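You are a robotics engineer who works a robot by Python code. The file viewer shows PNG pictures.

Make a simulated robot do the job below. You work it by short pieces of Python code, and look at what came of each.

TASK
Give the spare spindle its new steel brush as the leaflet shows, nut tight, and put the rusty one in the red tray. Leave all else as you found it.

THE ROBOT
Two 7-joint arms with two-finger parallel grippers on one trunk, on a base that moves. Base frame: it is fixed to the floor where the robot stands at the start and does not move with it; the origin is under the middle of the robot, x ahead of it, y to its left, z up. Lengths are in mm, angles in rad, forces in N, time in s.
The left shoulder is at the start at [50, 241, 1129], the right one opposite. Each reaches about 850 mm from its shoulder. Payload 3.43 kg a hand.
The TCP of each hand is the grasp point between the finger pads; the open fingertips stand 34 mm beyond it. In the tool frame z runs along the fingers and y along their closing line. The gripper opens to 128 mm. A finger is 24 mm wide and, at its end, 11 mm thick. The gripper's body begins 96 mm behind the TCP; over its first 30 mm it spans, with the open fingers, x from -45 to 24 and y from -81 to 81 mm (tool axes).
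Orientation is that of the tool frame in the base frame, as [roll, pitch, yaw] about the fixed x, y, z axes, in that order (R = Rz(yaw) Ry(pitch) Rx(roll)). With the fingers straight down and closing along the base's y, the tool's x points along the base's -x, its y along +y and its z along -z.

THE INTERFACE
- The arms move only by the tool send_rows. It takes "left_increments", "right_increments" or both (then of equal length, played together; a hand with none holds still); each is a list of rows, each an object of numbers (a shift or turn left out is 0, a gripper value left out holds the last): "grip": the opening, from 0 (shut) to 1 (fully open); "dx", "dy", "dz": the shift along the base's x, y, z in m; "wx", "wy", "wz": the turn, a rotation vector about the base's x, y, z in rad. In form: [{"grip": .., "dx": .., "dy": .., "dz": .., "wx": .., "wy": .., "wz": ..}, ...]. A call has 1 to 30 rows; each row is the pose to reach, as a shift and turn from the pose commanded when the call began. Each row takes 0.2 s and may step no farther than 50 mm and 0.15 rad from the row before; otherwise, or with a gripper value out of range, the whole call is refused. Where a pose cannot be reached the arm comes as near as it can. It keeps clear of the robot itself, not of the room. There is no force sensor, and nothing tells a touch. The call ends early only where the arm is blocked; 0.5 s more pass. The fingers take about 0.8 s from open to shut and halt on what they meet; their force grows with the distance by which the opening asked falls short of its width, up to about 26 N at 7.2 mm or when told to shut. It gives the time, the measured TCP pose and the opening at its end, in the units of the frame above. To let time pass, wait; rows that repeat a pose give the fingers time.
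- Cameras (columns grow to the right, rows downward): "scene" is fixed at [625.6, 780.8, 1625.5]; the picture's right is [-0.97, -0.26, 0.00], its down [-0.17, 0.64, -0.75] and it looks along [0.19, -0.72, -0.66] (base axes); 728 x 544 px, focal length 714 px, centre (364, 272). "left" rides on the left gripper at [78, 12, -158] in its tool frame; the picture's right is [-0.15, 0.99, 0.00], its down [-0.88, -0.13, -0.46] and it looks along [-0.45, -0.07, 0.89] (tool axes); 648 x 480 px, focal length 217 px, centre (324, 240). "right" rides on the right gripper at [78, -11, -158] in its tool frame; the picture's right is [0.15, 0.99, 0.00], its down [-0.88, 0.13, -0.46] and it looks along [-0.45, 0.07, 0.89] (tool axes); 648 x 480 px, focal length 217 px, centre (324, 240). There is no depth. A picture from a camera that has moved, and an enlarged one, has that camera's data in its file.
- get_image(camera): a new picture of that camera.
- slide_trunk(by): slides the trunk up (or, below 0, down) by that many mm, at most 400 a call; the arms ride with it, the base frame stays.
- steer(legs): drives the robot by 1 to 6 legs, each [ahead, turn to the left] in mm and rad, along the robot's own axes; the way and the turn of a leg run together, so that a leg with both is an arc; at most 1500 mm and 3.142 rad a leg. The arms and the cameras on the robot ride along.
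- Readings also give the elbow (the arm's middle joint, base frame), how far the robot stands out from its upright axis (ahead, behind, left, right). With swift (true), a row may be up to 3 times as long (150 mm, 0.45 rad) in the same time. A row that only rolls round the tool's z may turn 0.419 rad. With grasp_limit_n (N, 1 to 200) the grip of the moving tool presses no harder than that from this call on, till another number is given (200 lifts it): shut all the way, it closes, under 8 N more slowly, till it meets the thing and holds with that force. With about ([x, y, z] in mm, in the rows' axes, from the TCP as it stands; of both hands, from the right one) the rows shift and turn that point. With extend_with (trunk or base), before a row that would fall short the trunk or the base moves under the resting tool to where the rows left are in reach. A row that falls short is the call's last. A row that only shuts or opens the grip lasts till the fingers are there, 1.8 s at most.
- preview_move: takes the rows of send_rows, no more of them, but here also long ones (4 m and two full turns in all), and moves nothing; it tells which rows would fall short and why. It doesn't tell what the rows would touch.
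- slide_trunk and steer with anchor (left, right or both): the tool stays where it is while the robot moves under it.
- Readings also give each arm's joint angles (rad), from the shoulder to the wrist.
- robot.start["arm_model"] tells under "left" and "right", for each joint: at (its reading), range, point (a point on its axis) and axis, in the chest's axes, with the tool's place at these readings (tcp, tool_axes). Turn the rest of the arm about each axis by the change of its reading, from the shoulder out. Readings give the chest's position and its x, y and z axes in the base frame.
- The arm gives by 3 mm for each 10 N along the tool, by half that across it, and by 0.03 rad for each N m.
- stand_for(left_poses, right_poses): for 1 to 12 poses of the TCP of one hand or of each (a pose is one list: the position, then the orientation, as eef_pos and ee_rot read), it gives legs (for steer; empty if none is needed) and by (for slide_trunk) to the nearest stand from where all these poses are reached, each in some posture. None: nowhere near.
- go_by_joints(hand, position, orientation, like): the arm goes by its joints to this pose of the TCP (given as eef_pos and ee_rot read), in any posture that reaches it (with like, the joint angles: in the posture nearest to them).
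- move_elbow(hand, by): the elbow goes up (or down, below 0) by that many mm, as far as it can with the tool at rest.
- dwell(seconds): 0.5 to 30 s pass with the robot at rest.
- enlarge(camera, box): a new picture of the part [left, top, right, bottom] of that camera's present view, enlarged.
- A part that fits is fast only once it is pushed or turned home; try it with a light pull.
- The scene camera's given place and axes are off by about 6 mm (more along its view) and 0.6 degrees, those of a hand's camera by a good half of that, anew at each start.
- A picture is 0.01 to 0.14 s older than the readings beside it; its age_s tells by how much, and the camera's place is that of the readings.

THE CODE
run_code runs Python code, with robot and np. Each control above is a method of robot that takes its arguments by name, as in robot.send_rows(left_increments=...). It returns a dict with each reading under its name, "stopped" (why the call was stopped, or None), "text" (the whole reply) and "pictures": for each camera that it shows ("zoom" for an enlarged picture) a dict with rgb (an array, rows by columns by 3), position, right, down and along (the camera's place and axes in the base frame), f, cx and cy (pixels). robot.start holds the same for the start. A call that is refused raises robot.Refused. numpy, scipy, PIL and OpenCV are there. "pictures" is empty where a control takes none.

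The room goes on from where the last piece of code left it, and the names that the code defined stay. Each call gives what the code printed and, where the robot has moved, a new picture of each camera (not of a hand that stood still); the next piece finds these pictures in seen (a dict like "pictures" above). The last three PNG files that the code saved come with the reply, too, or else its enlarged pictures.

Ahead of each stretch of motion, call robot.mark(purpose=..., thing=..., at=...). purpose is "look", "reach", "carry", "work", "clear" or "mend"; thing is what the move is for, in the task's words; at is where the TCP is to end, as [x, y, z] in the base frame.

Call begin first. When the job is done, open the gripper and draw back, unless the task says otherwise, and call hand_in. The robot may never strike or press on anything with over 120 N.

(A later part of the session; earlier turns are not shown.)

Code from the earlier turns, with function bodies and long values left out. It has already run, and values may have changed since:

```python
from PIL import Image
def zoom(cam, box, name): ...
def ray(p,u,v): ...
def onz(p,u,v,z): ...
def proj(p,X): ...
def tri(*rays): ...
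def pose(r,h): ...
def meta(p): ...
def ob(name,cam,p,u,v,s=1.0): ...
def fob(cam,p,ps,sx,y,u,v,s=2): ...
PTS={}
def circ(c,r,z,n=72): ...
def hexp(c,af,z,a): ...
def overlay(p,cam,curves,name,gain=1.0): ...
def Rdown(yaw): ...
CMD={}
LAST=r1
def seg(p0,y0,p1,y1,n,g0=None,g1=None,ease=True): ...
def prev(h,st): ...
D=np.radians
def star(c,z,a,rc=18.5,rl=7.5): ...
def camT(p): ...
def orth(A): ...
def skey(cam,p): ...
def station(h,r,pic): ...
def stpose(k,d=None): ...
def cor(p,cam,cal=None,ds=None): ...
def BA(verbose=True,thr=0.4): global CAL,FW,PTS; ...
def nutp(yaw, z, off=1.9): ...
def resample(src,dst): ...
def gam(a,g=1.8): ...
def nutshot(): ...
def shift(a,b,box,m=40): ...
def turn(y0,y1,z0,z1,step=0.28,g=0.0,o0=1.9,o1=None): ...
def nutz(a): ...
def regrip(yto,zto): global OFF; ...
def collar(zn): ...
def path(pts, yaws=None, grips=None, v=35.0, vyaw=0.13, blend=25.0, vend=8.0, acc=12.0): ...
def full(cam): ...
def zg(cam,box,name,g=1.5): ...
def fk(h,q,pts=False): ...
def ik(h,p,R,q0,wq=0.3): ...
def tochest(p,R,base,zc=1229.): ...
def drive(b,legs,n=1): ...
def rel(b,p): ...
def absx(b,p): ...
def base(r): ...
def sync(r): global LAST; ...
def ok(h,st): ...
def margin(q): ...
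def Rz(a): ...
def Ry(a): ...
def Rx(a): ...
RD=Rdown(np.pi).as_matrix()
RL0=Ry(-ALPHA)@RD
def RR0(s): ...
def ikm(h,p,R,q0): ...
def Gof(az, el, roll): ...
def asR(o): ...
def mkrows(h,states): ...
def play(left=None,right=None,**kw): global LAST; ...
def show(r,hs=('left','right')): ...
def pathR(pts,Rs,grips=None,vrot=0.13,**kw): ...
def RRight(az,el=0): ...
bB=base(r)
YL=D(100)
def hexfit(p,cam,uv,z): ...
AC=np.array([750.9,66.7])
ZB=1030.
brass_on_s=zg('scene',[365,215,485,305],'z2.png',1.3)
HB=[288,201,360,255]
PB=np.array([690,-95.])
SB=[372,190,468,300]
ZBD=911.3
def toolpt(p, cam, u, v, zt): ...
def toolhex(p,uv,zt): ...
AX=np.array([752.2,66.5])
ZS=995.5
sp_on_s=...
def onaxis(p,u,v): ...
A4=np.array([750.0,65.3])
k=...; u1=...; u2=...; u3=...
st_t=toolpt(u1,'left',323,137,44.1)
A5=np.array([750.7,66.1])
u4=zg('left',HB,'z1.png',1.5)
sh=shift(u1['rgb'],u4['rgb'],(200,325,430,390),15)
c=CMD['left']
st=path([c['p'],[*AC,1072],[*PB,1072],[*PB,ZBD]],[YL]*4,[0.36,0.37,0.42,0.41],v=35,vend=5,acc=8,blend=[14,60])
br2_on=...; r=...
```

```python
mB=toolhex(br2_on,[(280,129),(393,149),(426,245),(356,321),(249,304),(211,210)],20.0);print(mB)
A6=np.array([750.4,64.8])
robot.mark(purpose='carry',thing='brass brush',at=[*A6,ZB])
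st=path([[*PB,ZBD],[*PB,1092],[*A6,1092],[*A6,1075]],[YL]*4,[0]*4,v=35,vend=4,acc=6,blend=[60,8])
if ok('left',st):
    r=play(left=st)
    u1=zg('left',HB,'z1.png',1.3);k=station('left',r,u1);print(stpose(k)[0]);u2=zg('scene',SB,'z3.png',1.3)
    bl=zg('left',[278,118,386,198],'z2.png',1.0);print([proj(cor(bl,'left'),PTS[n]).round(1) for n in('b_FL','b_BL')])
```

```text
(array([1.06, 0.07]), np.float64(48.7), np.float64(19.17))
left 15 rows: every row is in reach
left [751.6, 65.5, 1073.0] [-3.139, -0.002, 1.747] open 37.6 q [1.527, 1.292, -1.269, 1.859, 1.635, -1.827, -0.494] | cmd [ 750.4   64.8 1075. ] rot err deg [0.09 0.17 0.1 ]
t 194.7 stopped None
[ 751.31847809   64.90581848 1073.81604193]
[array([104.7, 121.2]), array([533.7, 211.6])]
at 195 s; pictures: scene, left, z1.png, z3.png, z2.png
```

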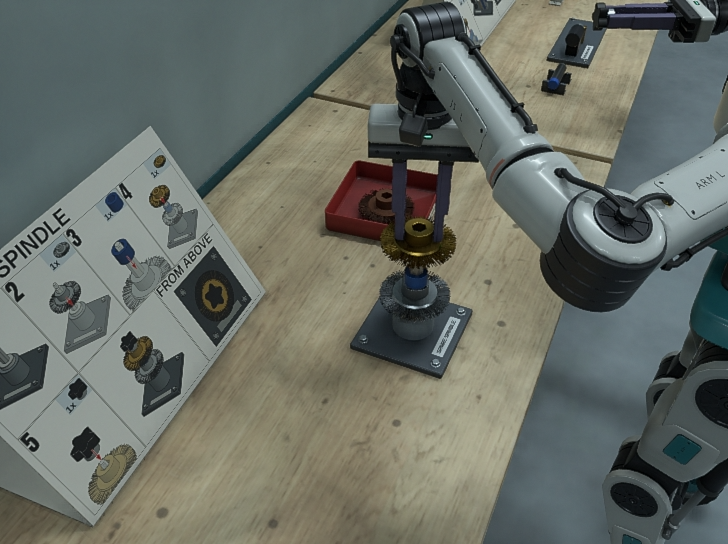

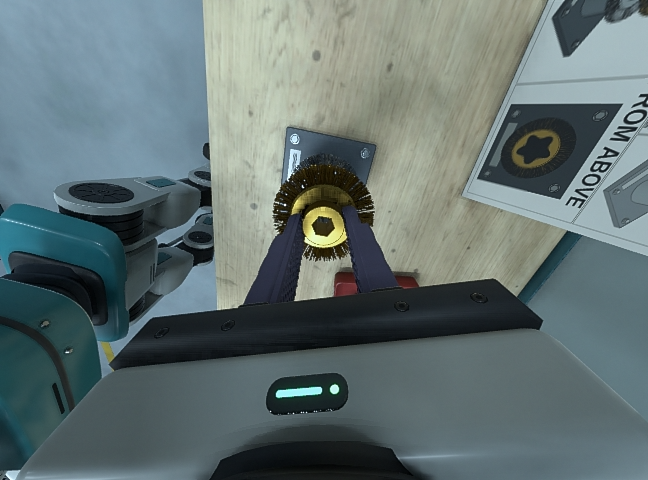

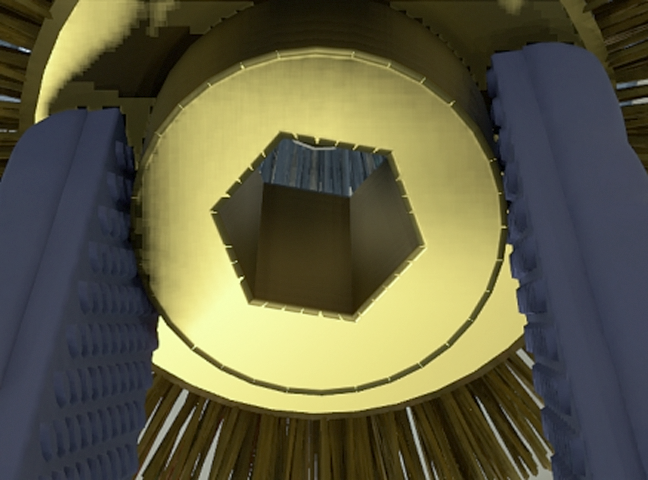

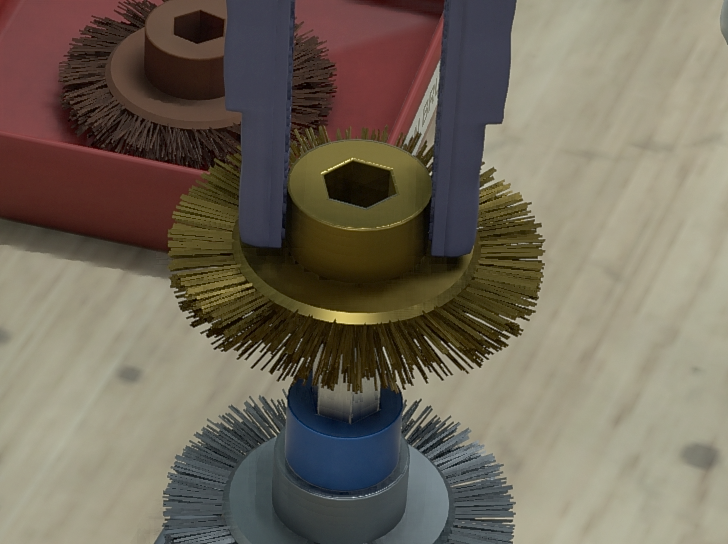

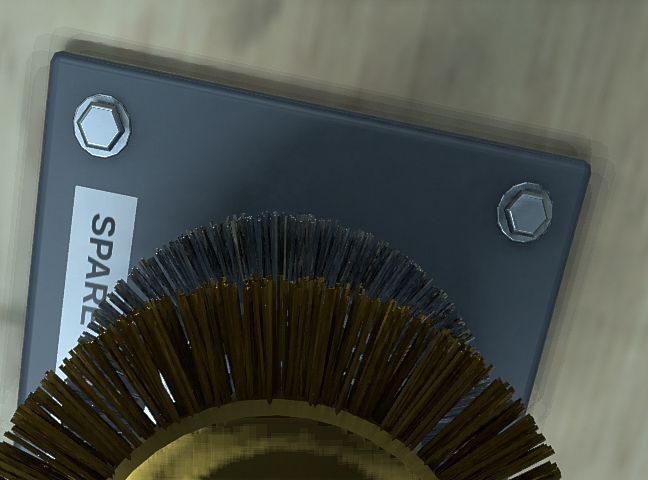

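```python
for z in(1053.8,1054.8): print(z,hexfit(u2,'scene',[(322,175),(354,158),(391,167),(397,193),(366,209),(328,199)],z))
A7=A6+[0.1,-0.3]
r=play(left=path([[*A6,1075],[*A7,1066],[*A7,1049]],[YL]*3,[0]*3,v=7,vend=4,acc=3,blend=3))
u4=zg('left',HB,'z1.png',1.3);sh=shift(u1['rgb'],u4['rgb'],(200,335,430,405),15);print(sh)
if r['left_eef_pos'][2]<1052.5 and abs(sh[1])<=2:
    r=play(left=path([[*A7,1049],[*A7+[0.2,0.3],ZB-0.3]],[YL]*2,[0]*2,v=7,vend=3,acc=3))
    i2=zg('scene',[365,215,485,305],'z2.png',1.3)
    Image.fromarray(np.hstack([gam(brass_on_s['rgb'][:,80:540],1.3),gam(i2['rgb'][:,80:540],1.3)])).save('z2.png')
```

```text
1053.8 (array([752.10082008,  66.112259  ]), np.float64(52.23155004009648), np.float64(18.424422288061226))
1054.8 (array([751.8854712 ,  67.36008848]), np.float64(52.23155004009636), np.float64(18.392330185943802))
left [751.4, 65.9, 1048.5] [-3.141, -0.005, 1.747] open 37.6 q [1.475, 1.306, -1.288, 1.878, 1.602, -1.765, -0.496] | cmd [ 750.5   64.5 1049. ] rot err deg [0.28 0.08 0.1 ]
t 196.0 stopped None
(0, 0, 0.999)
left [751.5, 64.0, 1031.1] [-3.139, -0.003, 1.746] open 37.6 q [1.438, 1.311, -1.304, 1.881, 1.581, -1.717, -0.503] | cmd [ 750.7   64.8 1029.7] rot err deg [0.14 0.18 0.04]
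t 197.0 stopped None
at 197 s; pictures: scene, right, left, z1.png, z2.png
```

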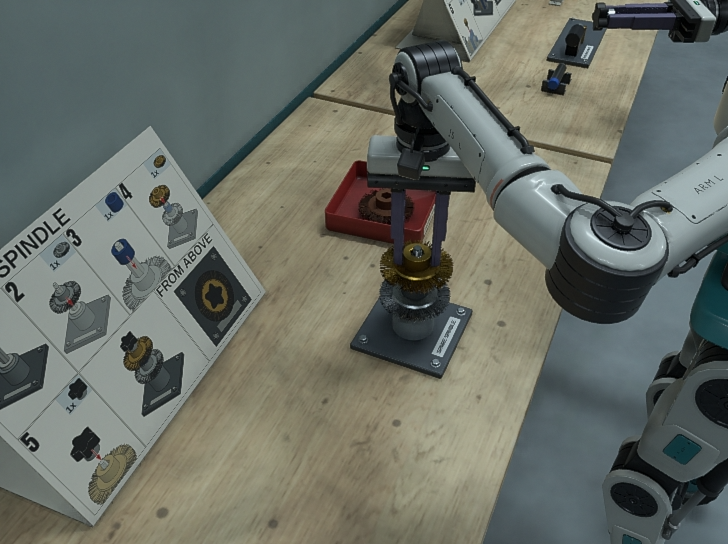

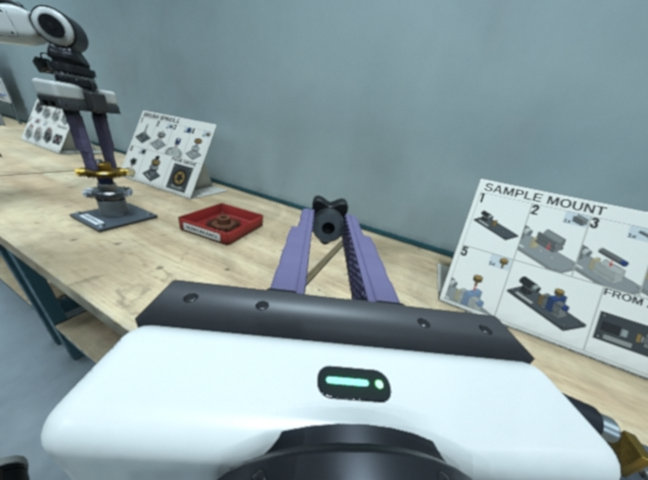

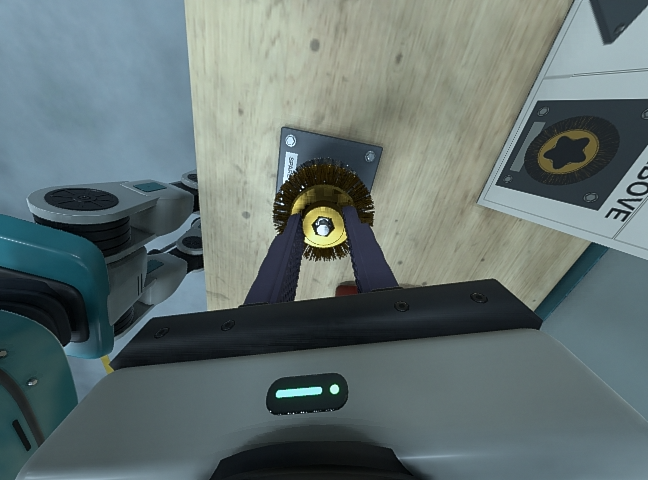

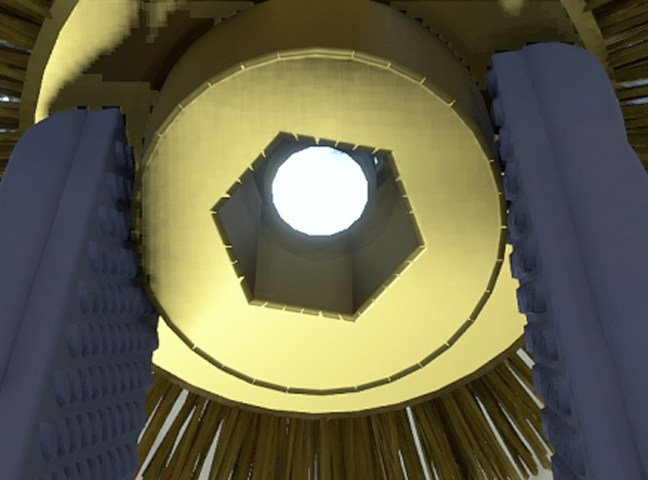

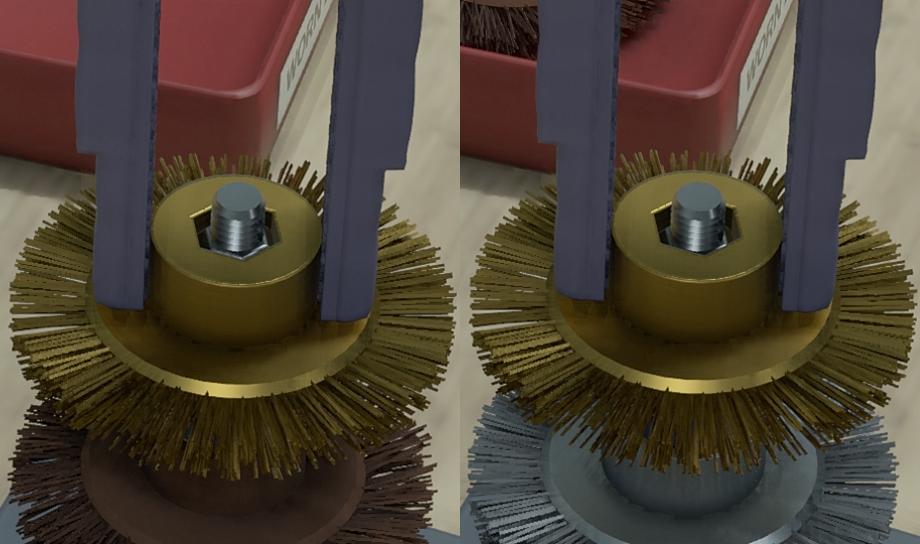

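```python
rn=robot.enlarge(camera='right',box=[295,195,367,249])['pictures']['zoom'];kr=station('right',r,rn)
def nutcurves(c,n,u):
    # c: star centre, n: axis from star to collar, u: direction of one lobe
    v=np.cross(n,u);t=np.linspace(0,2*np.pi,61)[:,None];out=[c+21.5*n+15*(np.cos(t)*u+np.sin(t)*v),c+8*n+15*(np.cos(t)*u+np.sin(t)*v)]
    for hgt in(8,-8):
        P=[]
        for k in range(5):
            a=k*2*np.pi/5;s=a+np.linspace(-1.1,1.1,12)[:,None]
            P+=list(c+hgt*n+19.5*(np.cos(a)*u+np.sin(a)*v)+6*(np.cos(s)*u+np.sin(s)*v));b=a+np.pi/5;P.append(c+hgt*n+17*(np.cos(b)*u+np.sin(b)*v))
        out.append(np.array(P+P[:1]))
    return out
tp,tR=stpose(kr);print(toolpt(rn,'right',301,294,21.5))
NR=np.array([toolpt(rn,'right',301,294,21.5)[0],toolpt(rn,'right',301,294,21.5)[1],43.])
overlay(rn,'right',nutcurves(tp+tR.apply(NR),tR.apply([0,0,-1]),tR.apply([-1,0,0])),'z1.png',1.6)
q=np.array(r['left_joint angles'])
for a in (60,45,30,15,0,-30,-60,-90,-105,-120,-135):
    Rp=Rz(D(a))@RL0;p=np.array([*AX,1040.5])-Rp[:,2]*19
    q,e=ikm('left',*tochest(p,Rp,bB),q);P=fk('left',q,True)[2];print(a,q.round(2),'e%.1f m%.2f'%(e,margin(q).min()),'elbow',absx(bB,P[3]).round(0),'wrist',absx(bB,P[5]).round(0))
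```

```text
[ 0.81367988 -0.05963726 21.5       ]
60 [ 2.14  0.85 -2.26  2.16  1.31 -1.83  2.56] e0.0 m0.18 elbow [616. 185. 105.] wrist [662. -90.  -8.]
45 [ 2.1   1.01 -2.2   2.33  1.1  -1.82  2.35] e0.0 m0.18 elbow [598. 225.  81.] wrist [625. -61.  -8.]
30 [ 1.95  1.24 -2.02  2.47  0.88 -1.79  2.02] e0.1 m0.04 elbow [563. 272.  36.] wrist [596. -24.  -8.]
15 [ 1.84  1.46 -1.87  2.51  0.79 -1.59  1.65] e10.9 m0.00 elbow [514. 308.   8.] wrist [591.  18.  -6.]
0 [ 1.89  1.7  -1.9   2.51  0.83 -1.3   1.24] e15.0 m0.00 elbow [448. 335. -13.] wrist [589.  70.  -4.]
-30 [ 1.41  1.97 -1.48  2.39  1.33 -0.72  0.35] e0.0 m0.12 elbow [364. 346.  19.] wrist [596. 157.  -8.]
-60 [ 1.61  1.89 -1.63  2.05  2.04 -0.92 -0.73] e0.0 m0.46 elbow [388. 346.  -4.] wrist [662. 223.  -8.]
-90 [ 1.53  1.64 -1.55  1.66  2.33 -1.31 -1.34] e0.0 m0.53 elbow [463. 330.   0.] wrist [752. 247.  -8.]
-105 [ 1.06  1.48 -1.03  1.47  2.31 -1.56 -1.52] e0.0 m0.45 elbow [507. 312. -14.] wrist [799. 241.  -8.]
-120 [ 1.52  1.33 -1.53  1.28  2.33 -1.73 -1.75] e0.0 m0.27 elbow [548. 286.  -4.] wrist [842. 223.  -8.]
-135 [ 1.73  1.16 -1.84  1.12  2.38 -1.86 -2.02] e0.0 m0.15 elbow [586. 253.  16.] wrist [880. 194.  -8.]
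at 197 s; pictures: z1.png
```

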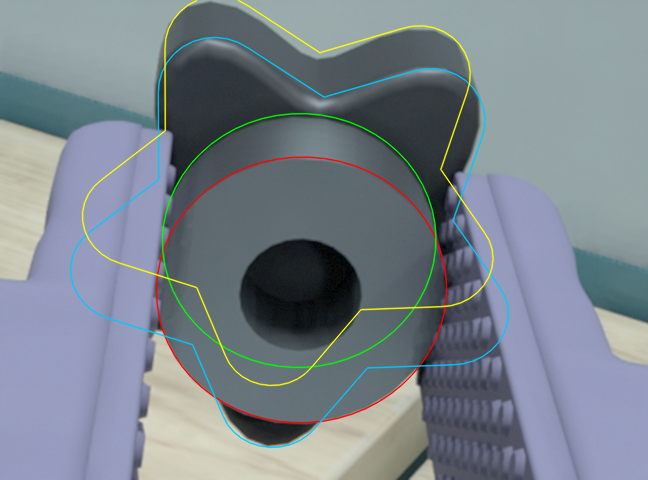

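```python
bC=drive(bB,[[-75,0]]);print(bC)
q=np.array(r['left_joint angles'])
for a in (45,30,15,0,-30,-60,-90,-105,-120):
    Rp=Rz(D(a))@RL0;p=np.array([*AX,1040.5])-Rp[:,2]*19
    q,e=ikm('left',*tochest(p,Rp,bC),q);P=fk('left',q,True)[2];print(a,q.round(2),'e%.1f m%.2f'%(e,margin(q).min()),'elbow',absx(bC,P[3]).round(0),'wrist',absx(bC,P[5]).round(0))
def handposes(b,Hc=(510,-50,1070),az=67):
    G=Rz(b[2])@Gof(D(az),0,0);H=absx(b,Hc);RRh=G@RR0(-1);RLh=G@RL0
    return H,RRh,RLh,H-RRh@NR,H-RLh[:,2]*(34-15.5)-RRh[:,0]*1.9
# preview relative to the present stand (same chest-relative poses)
H,RRh,RLh,pRh,pLh=handposes(bB);sh=np.r_[bB[:2]-bC[:2],0]
c=CMD['left'];cr=CMD['right']
ok('right',pathR([cr['p'],pRh],[cr['R'],RRh],[0,0]))
st=pathR([c['p'],c['p']+[0,0,55],pLh-RLh[:,2]*130+[0,0,20],pLh],[c['R'],c['R'],RLh,RLh],[0.4]*4)
ok('left',st)
def place(a,z=1040.5,s=0): Rp=Rz(D(a))@RL0;return np.array([*AX,z])+s-Rp[:,2]*19,Rp
key=[(st[i][0],st[i][1],None) for i in range(2,len(st),4)]+[(pLh,RLh,None)]
for a0 in (45,30):
    st2=pathR([pLh,place(a0,1080,sh)[0],place(a0,1040,sh)[0]],[RLh,place(a0)[1],place(a0)[1]])
    k2=key+st2[3::4]+[(*place(a,1040,sh),None) for a in (a0,15,-15,-45,-75,-105,-120)]
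    print(a0,len(key),len(k2));prev('left',k2)
```

```text
[ 168.68948446 -152.26482478   -0.32763247]
45 [ 1.99  0.9  -2.1   2.04  1.08 -1.75  2.2 ] e0.0 m0.26 elbow [550. 219.  74.] wrist [625. -61.  -8.]
30 [ 1.88  1.1  -1.96  2.19  0.89 -1.69  1.94] e0.0 m0.32 elbow [524. 264.  41.] wrist [596. -24.  -8.]
15 [ 1.65  1.3  -1.69  2.29  0.77 -1.55  1.61] e0.0 m0.22 elbow [484. 305.   6.] wrist [578.  20.  -8.]
0 [ 1.38  1.48 -1.4   2.33  0.8  -1.29  1.29] e0.0 m0.19 elbow [437. 335.  -6.] wrist [572.  66.  -8.]
-30 [ 1.22  1.71 -1.27  2.18  1.28 -0.76  0.42] e0.0 m0.33 elbow [375. 359.  13.] wrist [596. 157.  -8.]
-60 [ 1.33  1.64 -1.37  1.83  2.06 -0.87 -0.71] e0.0 m0.68 elbow [392. 355.   4.] wrist [662. 223.  -8.]
-90 [ 0.88  1.33 -0.73  1.39  2.14 -1.45 -1.26] e0.0 m0.55 elbow [462. 317. -44.] wrist [752. 247.  -8.]
-105 [ 1.32  1.21 -1.22  1.13  2.23 -1.64 -1.55] e0.0 m0.37 elbow [502. 289. -25.] wrist [799. 241.  -8.]
-120 [ 1.57  1.03 -1.61  0.85  2.34 -1.82 -1.87] e0.0 m0.19 elbow [543. 246.  -0.] wrist [842. 223.  -8.]
right 9 rows: every row is in reach
left 24 rows: every row is in reach
45 7 18
left hand would fall short: row 9, 10, 11, 12, 13, 14, 15, 16 (row 9: joint 3, 5 at its end (1 is at the shoulder); short by 73.0 mm and 0.419 rad; another posture of the arm reaches the last pose; with extend_with the robot looks for a place from which the rows are in reach)
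30 7 18
left hand would fall short: row 9, 10, 11, 12, 13, 14, 15, 16 (row 9: joint 3, 5 at its end (1 is at the shoulder); short by 75.0 mm and 0.401 rad; another posture of the arm reaches the last pose; with extend_with the robot looks for a place from which the rows are in reach)
at 197 s; pictures: scene
```

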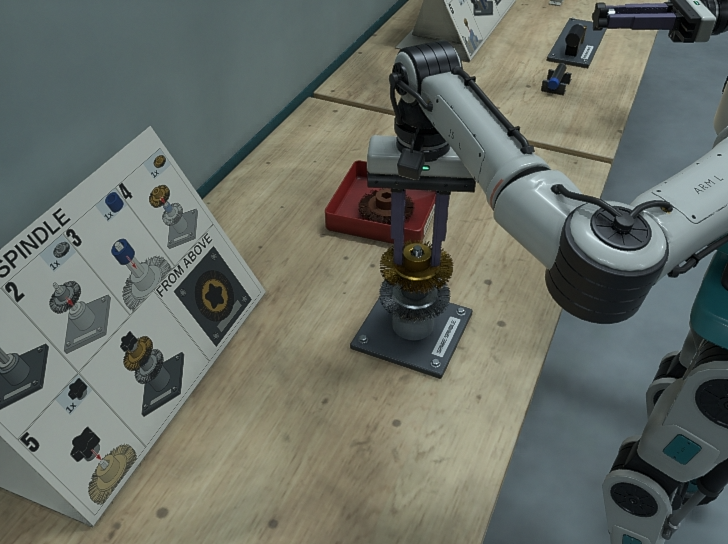

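```python
for a0 in (45,30):
  for ym,tl in((200,0),(205,15)):
    Rm=Rz(D(ym-180))@Ry(-D(tl))@RD
    st2=pathR([pLh,np.array([*AX,1090])+sh+[-30,-110,0],place(a0,1080,sh)[0],place(a0,1040,sh)[0]],[RLh,Rm,place(a0)[1],place(a0)[1]])
    k2=key+st2[2::3]+[(*place(a,1040,sh),None) for a in (a0,15,-15,-45,-75,-105,-120)]
    print(a0,len(key),len(st2),len(k2));prev('left',k2)
```

```text
45 7 22 21
every row is in reach
45 7 21 21
every row is in reach
30 7 22 21
every row is in reach
30 7 20 20
every row is in reach
at 197 s; pictures: scene
```

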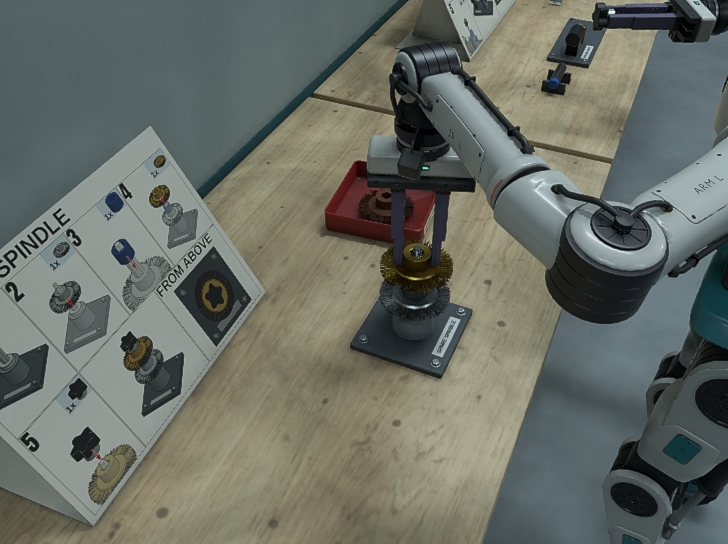

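```python
robot.mark(purpose='clear',thing='brass brush',at=[750.7,64.8,1085])
c=CMD['left'];play(left=[(c['p'],c['yaw'],0.43)]+path([c['p'],c['p']+[0,0,55]],[YL]*2,[0.43,0.5],v=25,vend=6))
fin=zg('scene',[365,215,485,305],'z3.png',1.3)
robot.mark(purpose='mend',thing='nut',at=handposes(bC)[4].round(0).tolist())
r=robot.steer(legs=[[-75,0]]);sync(r);bC=base(r);print(bC)
H,RRh,RLh,pRh,pLh=handposes(bC);print(H,pRh,pLh)
c=CMD['left'];cr=CMD['right']
stR=pathR([cr['p'],pRh],[cr['R'],RRh],[0,0],v=25,vrot=0.08)
stL=pathR([c['p'],pLh-RLh[:,2]*110+[0,0,10],pLh-RLh[:,2]*40],[c['R'],RLh,RLh],[0.5,0.54,0.54],v=35,vend=6,blend=35)
if ok('right',stR) and ok('left',stL):
    r=play(left=stL,right=stR);rH=r
    hl=zg('left',[270,170,378,250],'z1.png',1.5);hr=zg('right',[250,165,394,272],'z2.png',1.5)
    kl=station('left',r,hl);kr=station('right',r,hr)
```

```text
left [752.8, 64.1, 1085.0] [3.141, -0.001, 1.745] open 66.5 q [1.525, 1.281, -1.227, 1.85, 1.642, -1.864, -0.492] | cmd [ 750.7   64.8 1084.7] rot err deg [ 0.06 -0.02 -0.02]
t 199.2 stopped None
[ 166.6        -152.           -0.32867578]
[ 633.16051585 -363.94642023 1070.        ] [ 604.52630516 -396.02578329 1069.18632012] [ 632.13804904 -345.47469693 1068.1       ]
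right 11 rows: every row is in reach
left 20 rows: every row is in reach
left [630.3, -306.8, 1069.4] [-1.572, 0.002, -3.085] open 68.6 q [0.712, 0.806, -1.031, 1.909, 2.384, -0.264, 0.194] | cmd [ 629.9 -305.5 1068.1] rot err deg [ 0.08 -0.11  0.07]
right [603.7, -394.9, 1068.6] [0.975, -1.566, 3.004] open 29.0 q [0.218, 0.529, -0.202, 1.885, -1.302, 0.876, -1.077] | cmd [ 604.5 -396.  1069.2] rot err deg [-0.04 -0.27 -0.19]
t 206.0 stopped None
at 206 s; pictures: scene, right, left, z3.png, z1.png, z2.png
```

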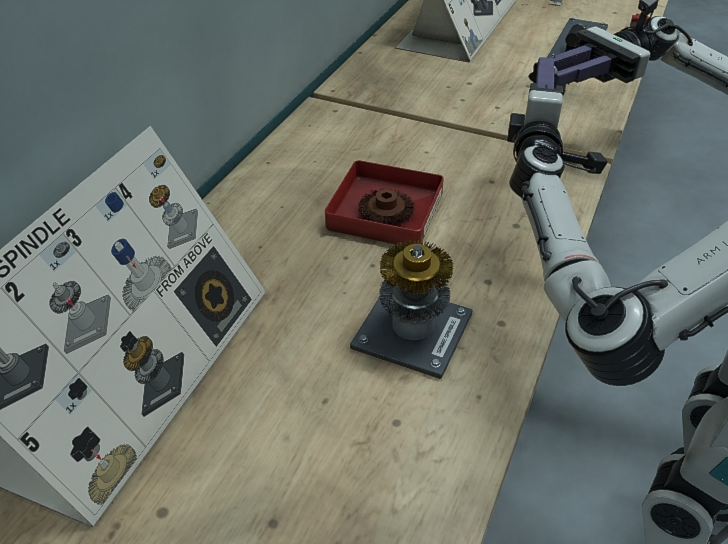

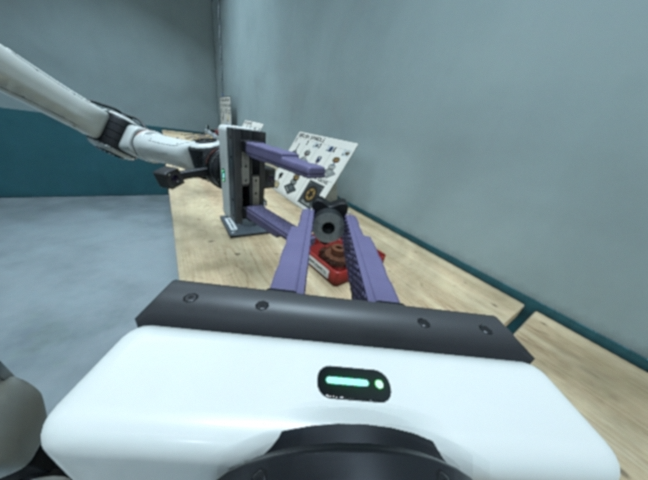

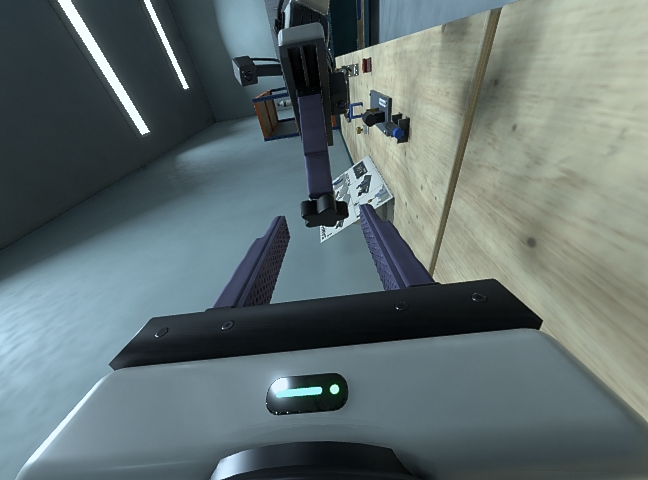

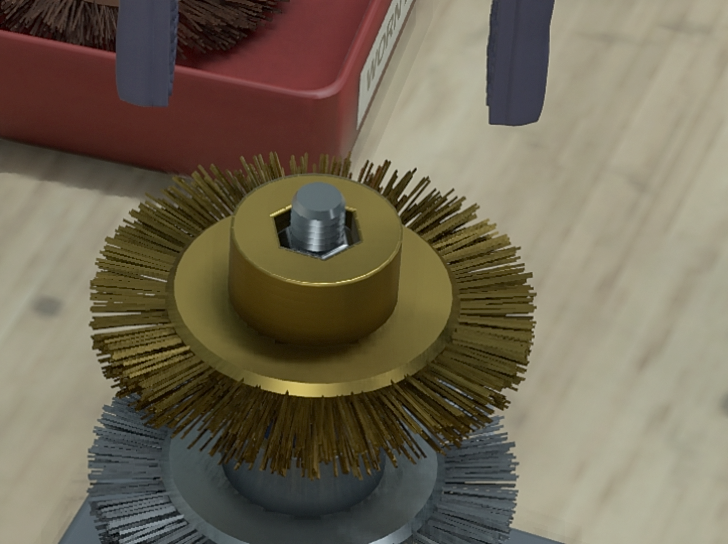

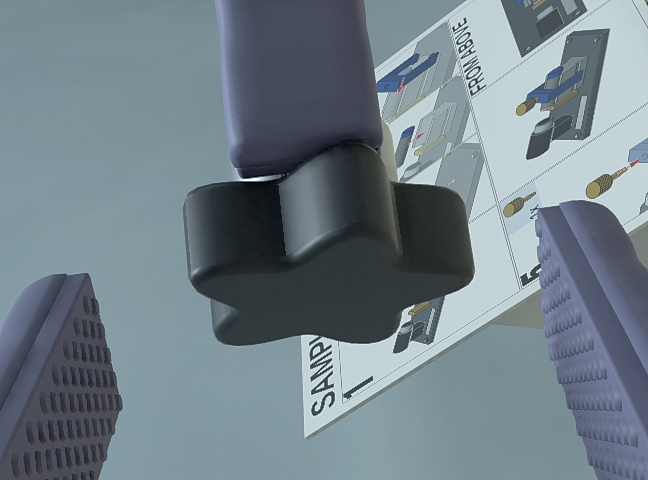

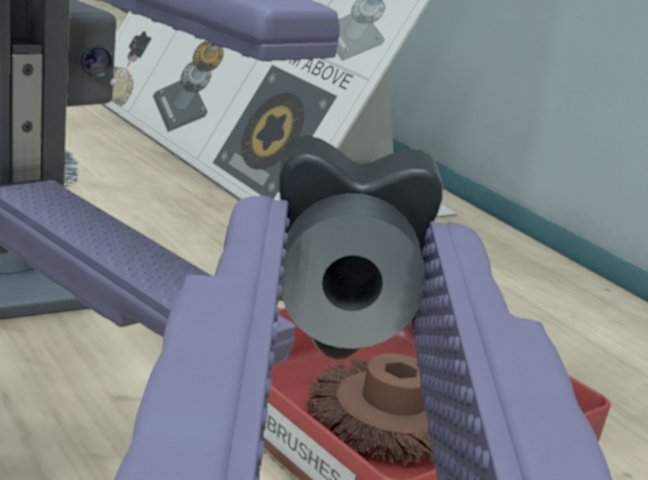

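```python
tpR,tRR=stpose(kr);tpL,tRL=stpose(kl)
cN=tpR+tRR.apply(NR);nN=tRR.apply([0,0,-1]);uN=tRR.apply([-1,0,0])
print('nut in left tool',tRL.inv().apply(cN-tpL).round(2),tRL.inv().apply(nN).round(3),tRL.inv().apply(uN).round(3))
def padcurves(tp,tR,op): return [np.array([tp+tR.apply([x,s*(op/2+0.8),z]) for x,z in[(11.5,-30),(11.5,34.1),(-11.5,34.1),(-11.5,-30)]]) for s in(1,-1)]
overlay(hl,'left',nutcurves(cN,nN,uN)[2:]+padcurves(tpR,tRR,29)+padcurves(tpL,tRL,68.6),'z1.png',1.8)
hr2=zg('right',[262,152,370,232],'z3.png',1.3)
overlay(hr2,'right',padcurves(tpL,tRL,68.6)+nutcurves(cN,nN,uN)[2:],'z2.png',1.3)
```

```text
nut in left tool [1.83e+00 3.00e-02 5.72e+01] [ 0.71  -0.     0.704] [-0.002  1.     0.003]
at 206 s; pictures: z1.png, z3.png, z2.png
```

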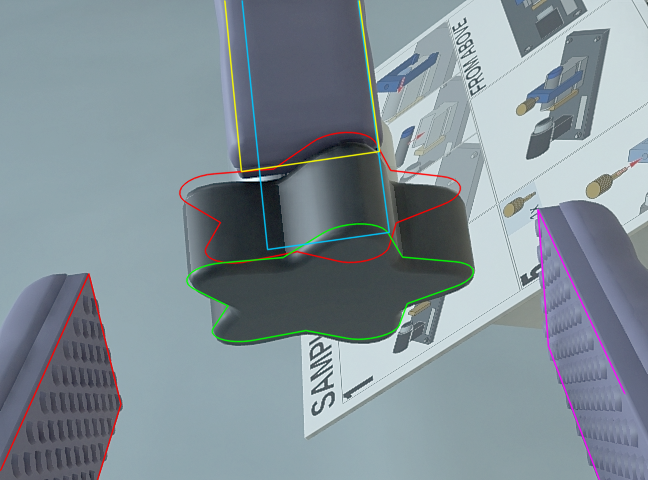

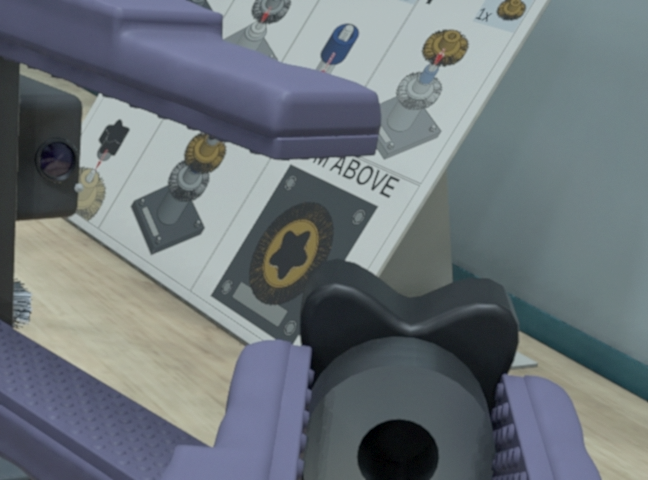

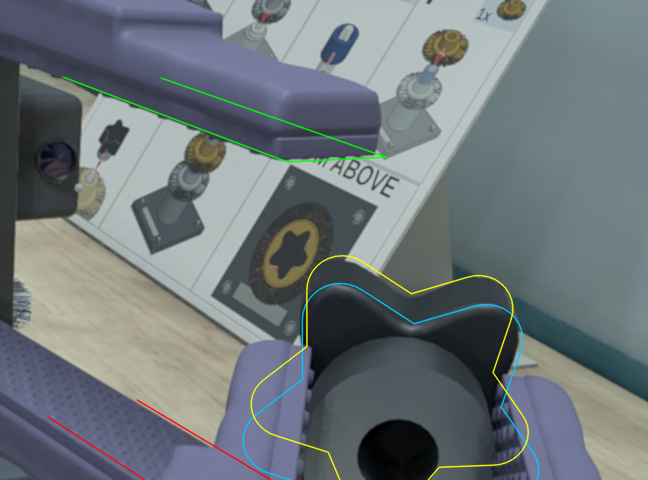

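```python
c=CMD['left'];pG=c['p']+RLh@np.array([0.26,2.1,39.3])
robot.mark(purpose='mend',thing='nut',at=pG.round(0).tolist())
r=play(left=pathR([c['p'],pG],[RLh,RLh],[0.54,0.47],v=10,vend=4,acc=3))
hl=zg('left',[280,190,368,255],'z1.png',1.5);hr=zg('right',[275,170,383,250],'z2.png',1.5)
kl=station('left',r,hl);kr=station('right',r,hr)
NL=np.array([0,-1.9,18.5]);nL=np.array([1,0,1])/np.sqrt(2);uL=np.array([0,1.,0])
tpL,tRL=stpose(kl)
overlay(hl,'left',nutcurves(tpL+tRL.apply(NL),tRL.apply(nL),tRL.apply(uL))[2:],'z1.png',1.8)
tpR,tRR=stpose(kr);cN=tpR+tRR.apply(NR)
overlay(hr,'right',padcurves(cN-tRL.apply(NL),tRL,r['left_opening']),'z2.png',1.5)
```

```text
left [632.7, -344.1, 1068.6] [-1.571, 0.002, -3.088] open 64.6 q [0.794, 0.698, -1.115, 1.829, 2.334, -0.215, 0.236] | cmd [ 631.8 -344.8 1066. ] rot err deg [ 0.02 -0.11 -0.1 ]
t 208.0 stopped None
at 208 s; pictures: scene, left, z1.png, z2.png
```

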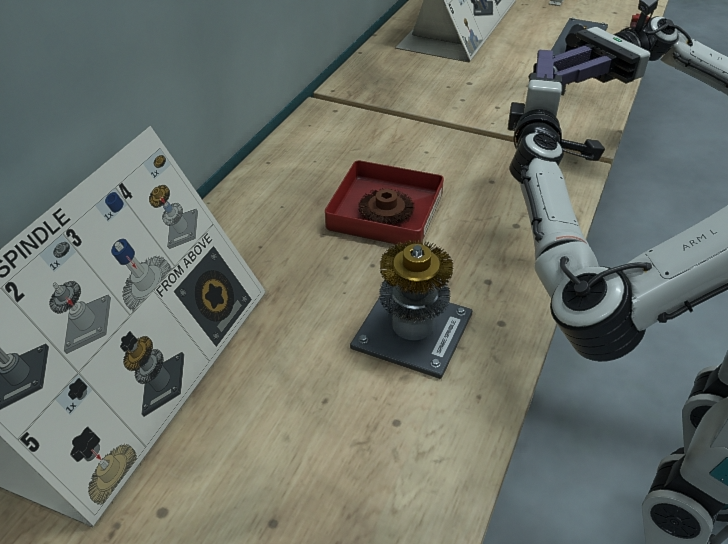

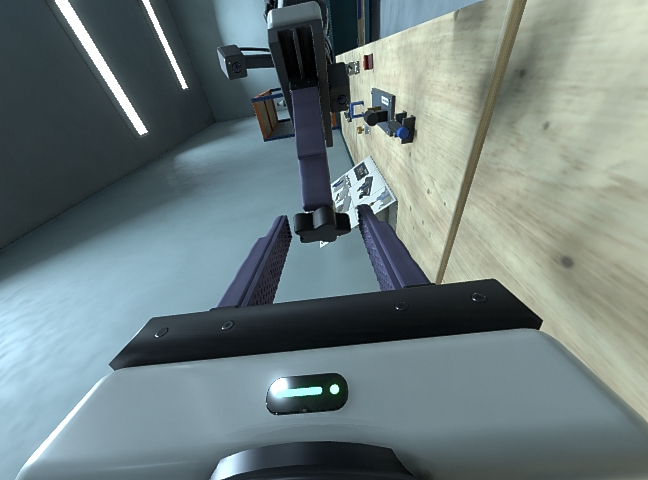

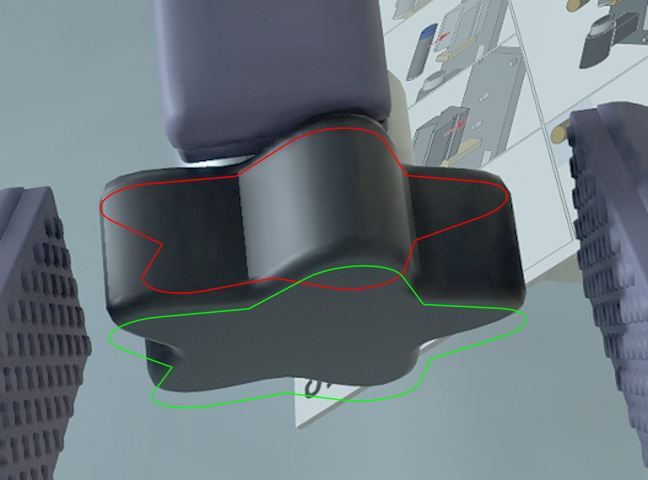

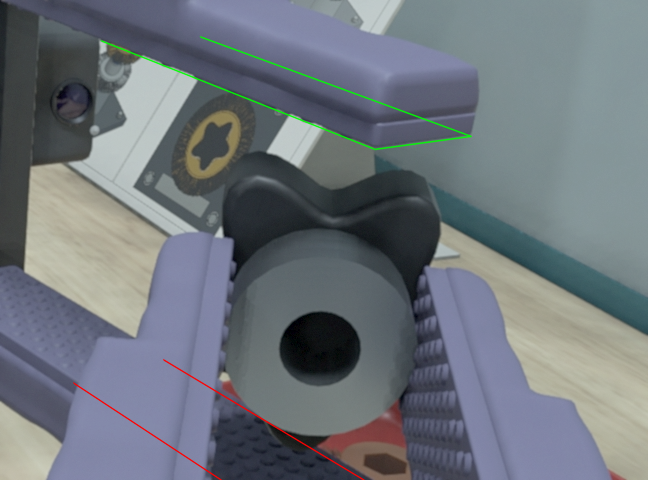

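```python
pG2=pG+RLh@np.array([1.4,0,1.3])
r=play(left=[(pG2,RLh,0.43),(pG2,RLh,0.43),(pG2,RLh,0.0)],grasp_limit_n=16)
def checkhand():
    global hl,hr
    hl=zg('left',[280,190,368,255],'z1.png',1.5);hr=zg('right',[275,170,383,250],'z2.png',1.5)
    kl=station('left',LAST,hl);kr=station('right',LAST,hr);tpL,tRL=stpose(kl)
    overlay(hl,'left',nutcurves(tpL+tRL.apply(NL),tRL.apply(nL),tRL.apply(uL))[2:],'z1.png',1.8)
    tpR,tRR=stpose(kr);cN=tpR+tRR.apply(NR)
    overlay(hr,'right',padcurves(cN-tRL.apply(NL),tRL,LAST['left_opening']),'z2.png',1.5)
checkhand();show(r)
```

```text
left [631.6, -346.4, 1066.8] [-1.571, 0.003, -3.088] open 47.9 q [0.796, 0.696, -1.121, 1.833, 2.33, -0.206, 0.239] | cmd [ 630.5 -346.2 1066. ] rot err deg [ 0.02 -0.17 -0.1 ]
t 209.0 stopped None
left [631.6, -346.4, 1066.8] [-1.571, 0.003, -3.088] open 47.9 q [0.796, 0.696, -1.121, 1.833, 2.33, -0.206, 0.239] | cmd [ 630.5 -346.2 1066. ] rot err deg [ 0.02 -0.17 -0.1 ]
right [603.7, -395.0, 1068.6] [1.171, -1.566, 2.81] open 29.0 q [0.22, 0.531, -0.202, 1.887, -1.304, 0.876, -1.075] | cmd [ 604.5 -396.  1069.2] rot err deg [-0.09 -0.26 -0.07]
t 209.0 stopped None
at 209 s; pictures: scene, right, left, z1.png, z2.png
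```

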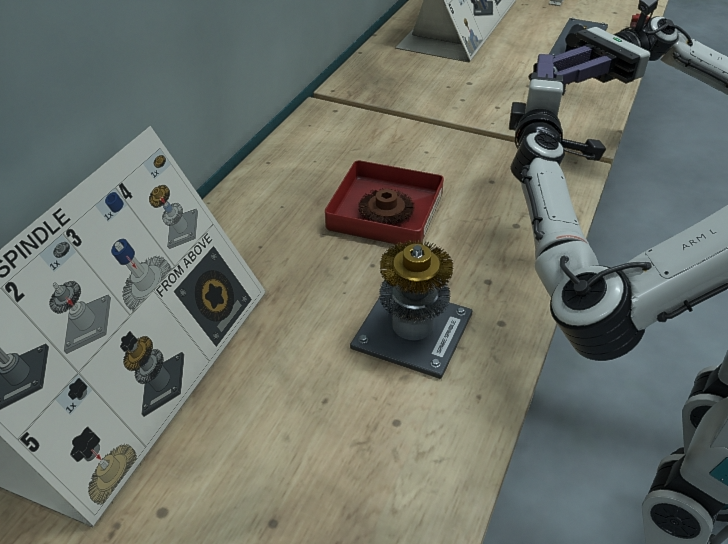

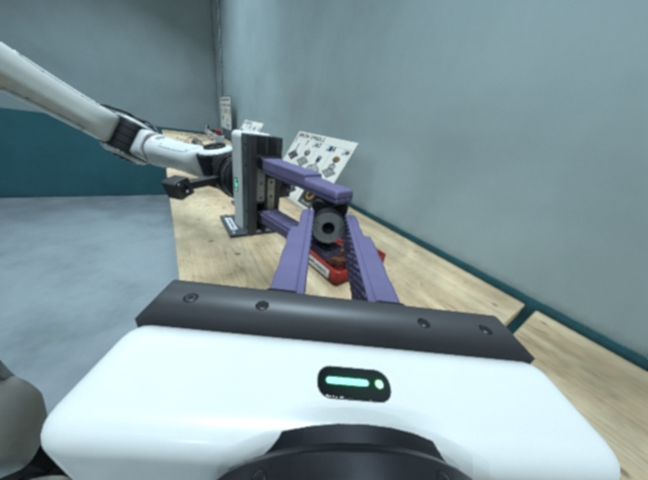

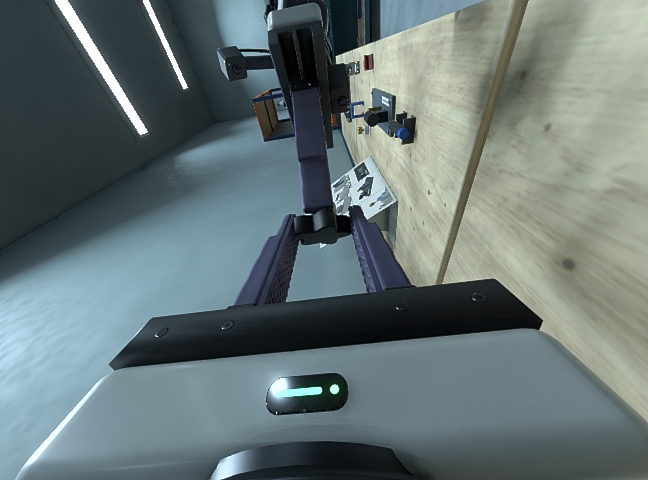

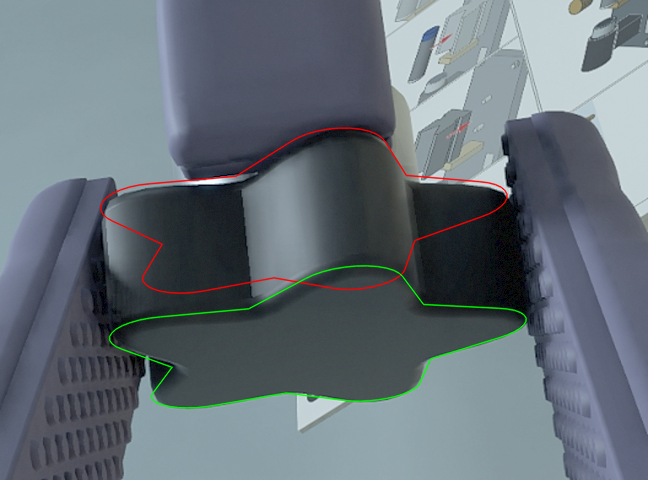

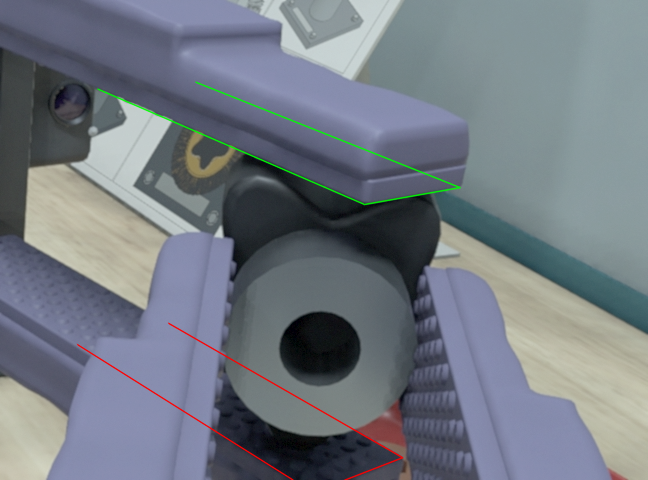

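```python
hl0=hl;cr=CMD['right']
r=play(right=[(cr['p'],cr['R'],0.30)]+pathR([cr['p'],cr['p']-RRh[:,2]*22],[RRh,RRh],[0.30,0.30],v=8,vend=4,acc=3))
hl1=zg('left',[280,190,368,255],'z1.png',1.8);hr1=zg('right',[275,170,383,250],'z2.png',1.5)
kl=station('left',r,hl1);tpL,tRL=stpose(kl);show(r)
overlay(hl1,'left',nutcurves(tpL+tRL.apply(NL),tRL.apply(nL),tRL.apply(uL)),'z1.png',1.8)
print(shift(hl0['rgb'],hl1['rgb'],(140,290,440,420),20))
```

```text
right [588.6, -411.5, 1068.8] [1.268, -1.567, 2.711] open 38.0 q [0.175, 0.564, -0.147, 1.899, -1.25, 0.906, -1.101] | cmd [ 589.9 -412.4 1069.2] rot err deg [-0.09 -0.2  -0.19]
t 210.8 stopped None
left [631.6, -346.4, 1066.6] [-1.571, 0.003, -3.088] open 47.9 q [0.796, 0.696, -1.121, 1.833, 2.33, -0.206, 0.239] | cmd [ 630.5 -346.2 1066. ] rot err deg [ 0.02 -0.17 -0.1 ]
right [588.6, -411.5, 1068.8] [1.268, -1.567, 2.711] open 38.0 q [0.175, 0.564, -0.147, 1.899, -1.25, 0.906, -1.101] | cmd [ 589.9 -412.4 1069.2] rot err deg [-0.09 -0.2  -0.19]
t 210.8 stopped None
(0, 0, 0.994)
at 211 s; pictures: scene, right, z2.png, z1.png
```

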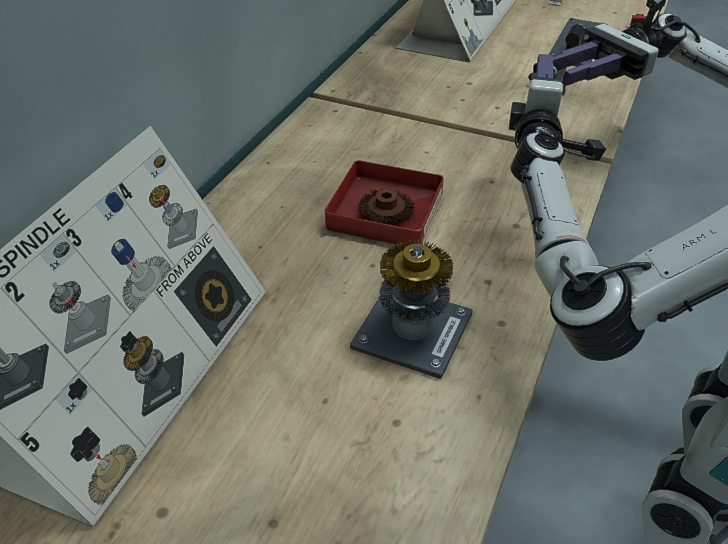

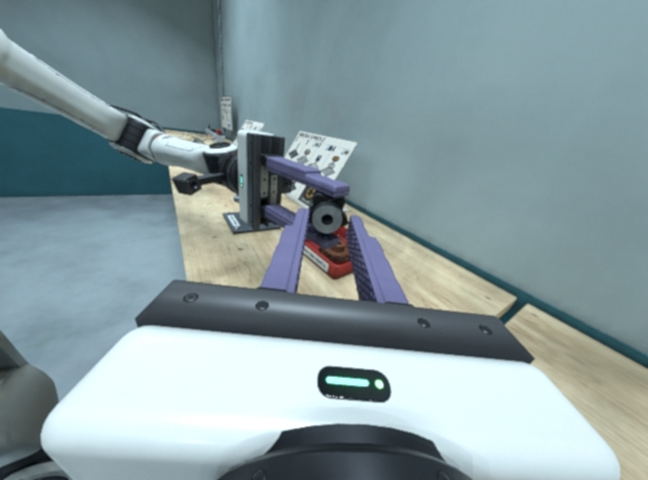

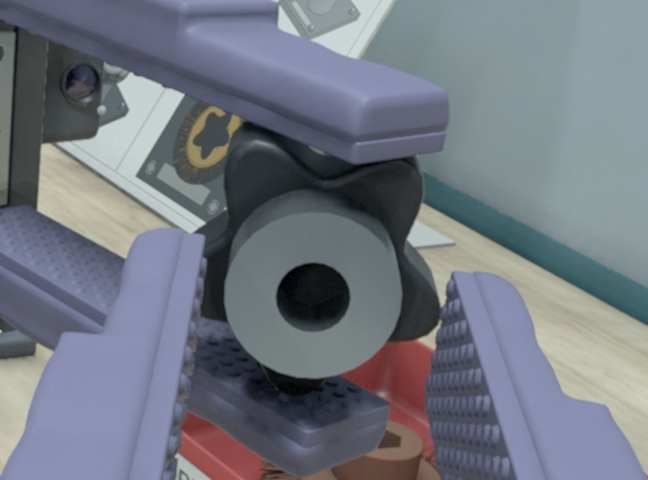

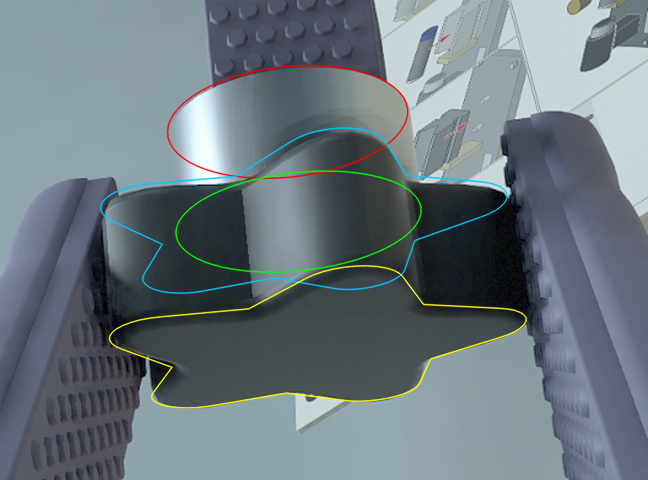

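```python
def place(a,z,xy): Rp=Rz(D(a))@RL0;return np.array([xy[0],xy[1],z])-Rp@NL,Rp
A0=38;XY=np.array([751.0,66.3])
c=CMD['left'];Rm=Rz(D(20))@Ry(-D(8))@RD
st=pathR([c['p'],c['p']-RLh[:,2]*45+[0,0,5],np.array([700,-75,1100.]),place(A0,1075,XY)[0],place(A0,1047.5,XY)[0]],[RLh,RLh,Rm,place(A0,0,XY)[1],place(A0,0,XY)[1]],[0]*5,v=28,vend=4,acc=5,vrot=0.11,blend=[20,50,12])
robot.mark(purpose='carry',thing='nut',at=place(A0,1040,XY)[0].round(0).tolist())
sub=st[1::3]+[(*place(a,1040,XY),None) for a in (A0,15,-15,-45,-75,-105,-120)];prev('left',sub)
if ok('left',st):
    r=play(left=st);rP=r
    def views(r,ov=True):
        global vl,vs,vr,kl,kr
        vl=robot.enlarge(camera='left',box=[278,178,366,243])['pictures']['zoom'];vs=robot.enlarge(camera='scene',box=[385,212,455,272])['pictures']['zoom']
        rf=full('right');kr=station('right',r,rf);u,v=proj(cor(rf,'right'),[*AX,1025]);vr=robot.enlarge(camera='right',box=[int(u)-27,int(v)-20,int(u)+27,int(v)+20])['pictures']['zoom']
        kl=station('left',r,vl);tp,tR=stpose(kl)
        cv=nutcurves(tp+tR.apply(NL),tR.apply(nL),tR.apply(uL));cv=[cv[0],cv[3],circ(AX,5,1018.9),circ(AX,19,1010)]
        print('collar end by readings',(tp+tR.apply(NL+21.5*nL)).round(2),'axis',tR.apply(nL).round(4))
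        for p,cn,f in((vl,'left','z1.png'),(vs,'scene','z2.png'),(vr,'right','z3.png')): overlay(p,cn,cv if ov else [],f,1.6)
    views(r)
```

```text
every row is in reach
left 29 rows: every row is in reach
left [739.5, 60.5, 1062.9] [-3.139, 0.781, -2.476] open 47.9 q [2.114, 0.949, -2.224, 2.121, 1.058, -1.642, 2.126] | cmd [ 739.5   59.7 1060.6] rot err deg [-0.24  0.13  0.03]
t 217.1 stopped None
collar end by readings [ 751.15   66.59 1028.17] axis [-0.003  -0.0054 -1.    ]
at 217 s; pictures: scene, right, left, z1.png, z2.png, z3.png
```

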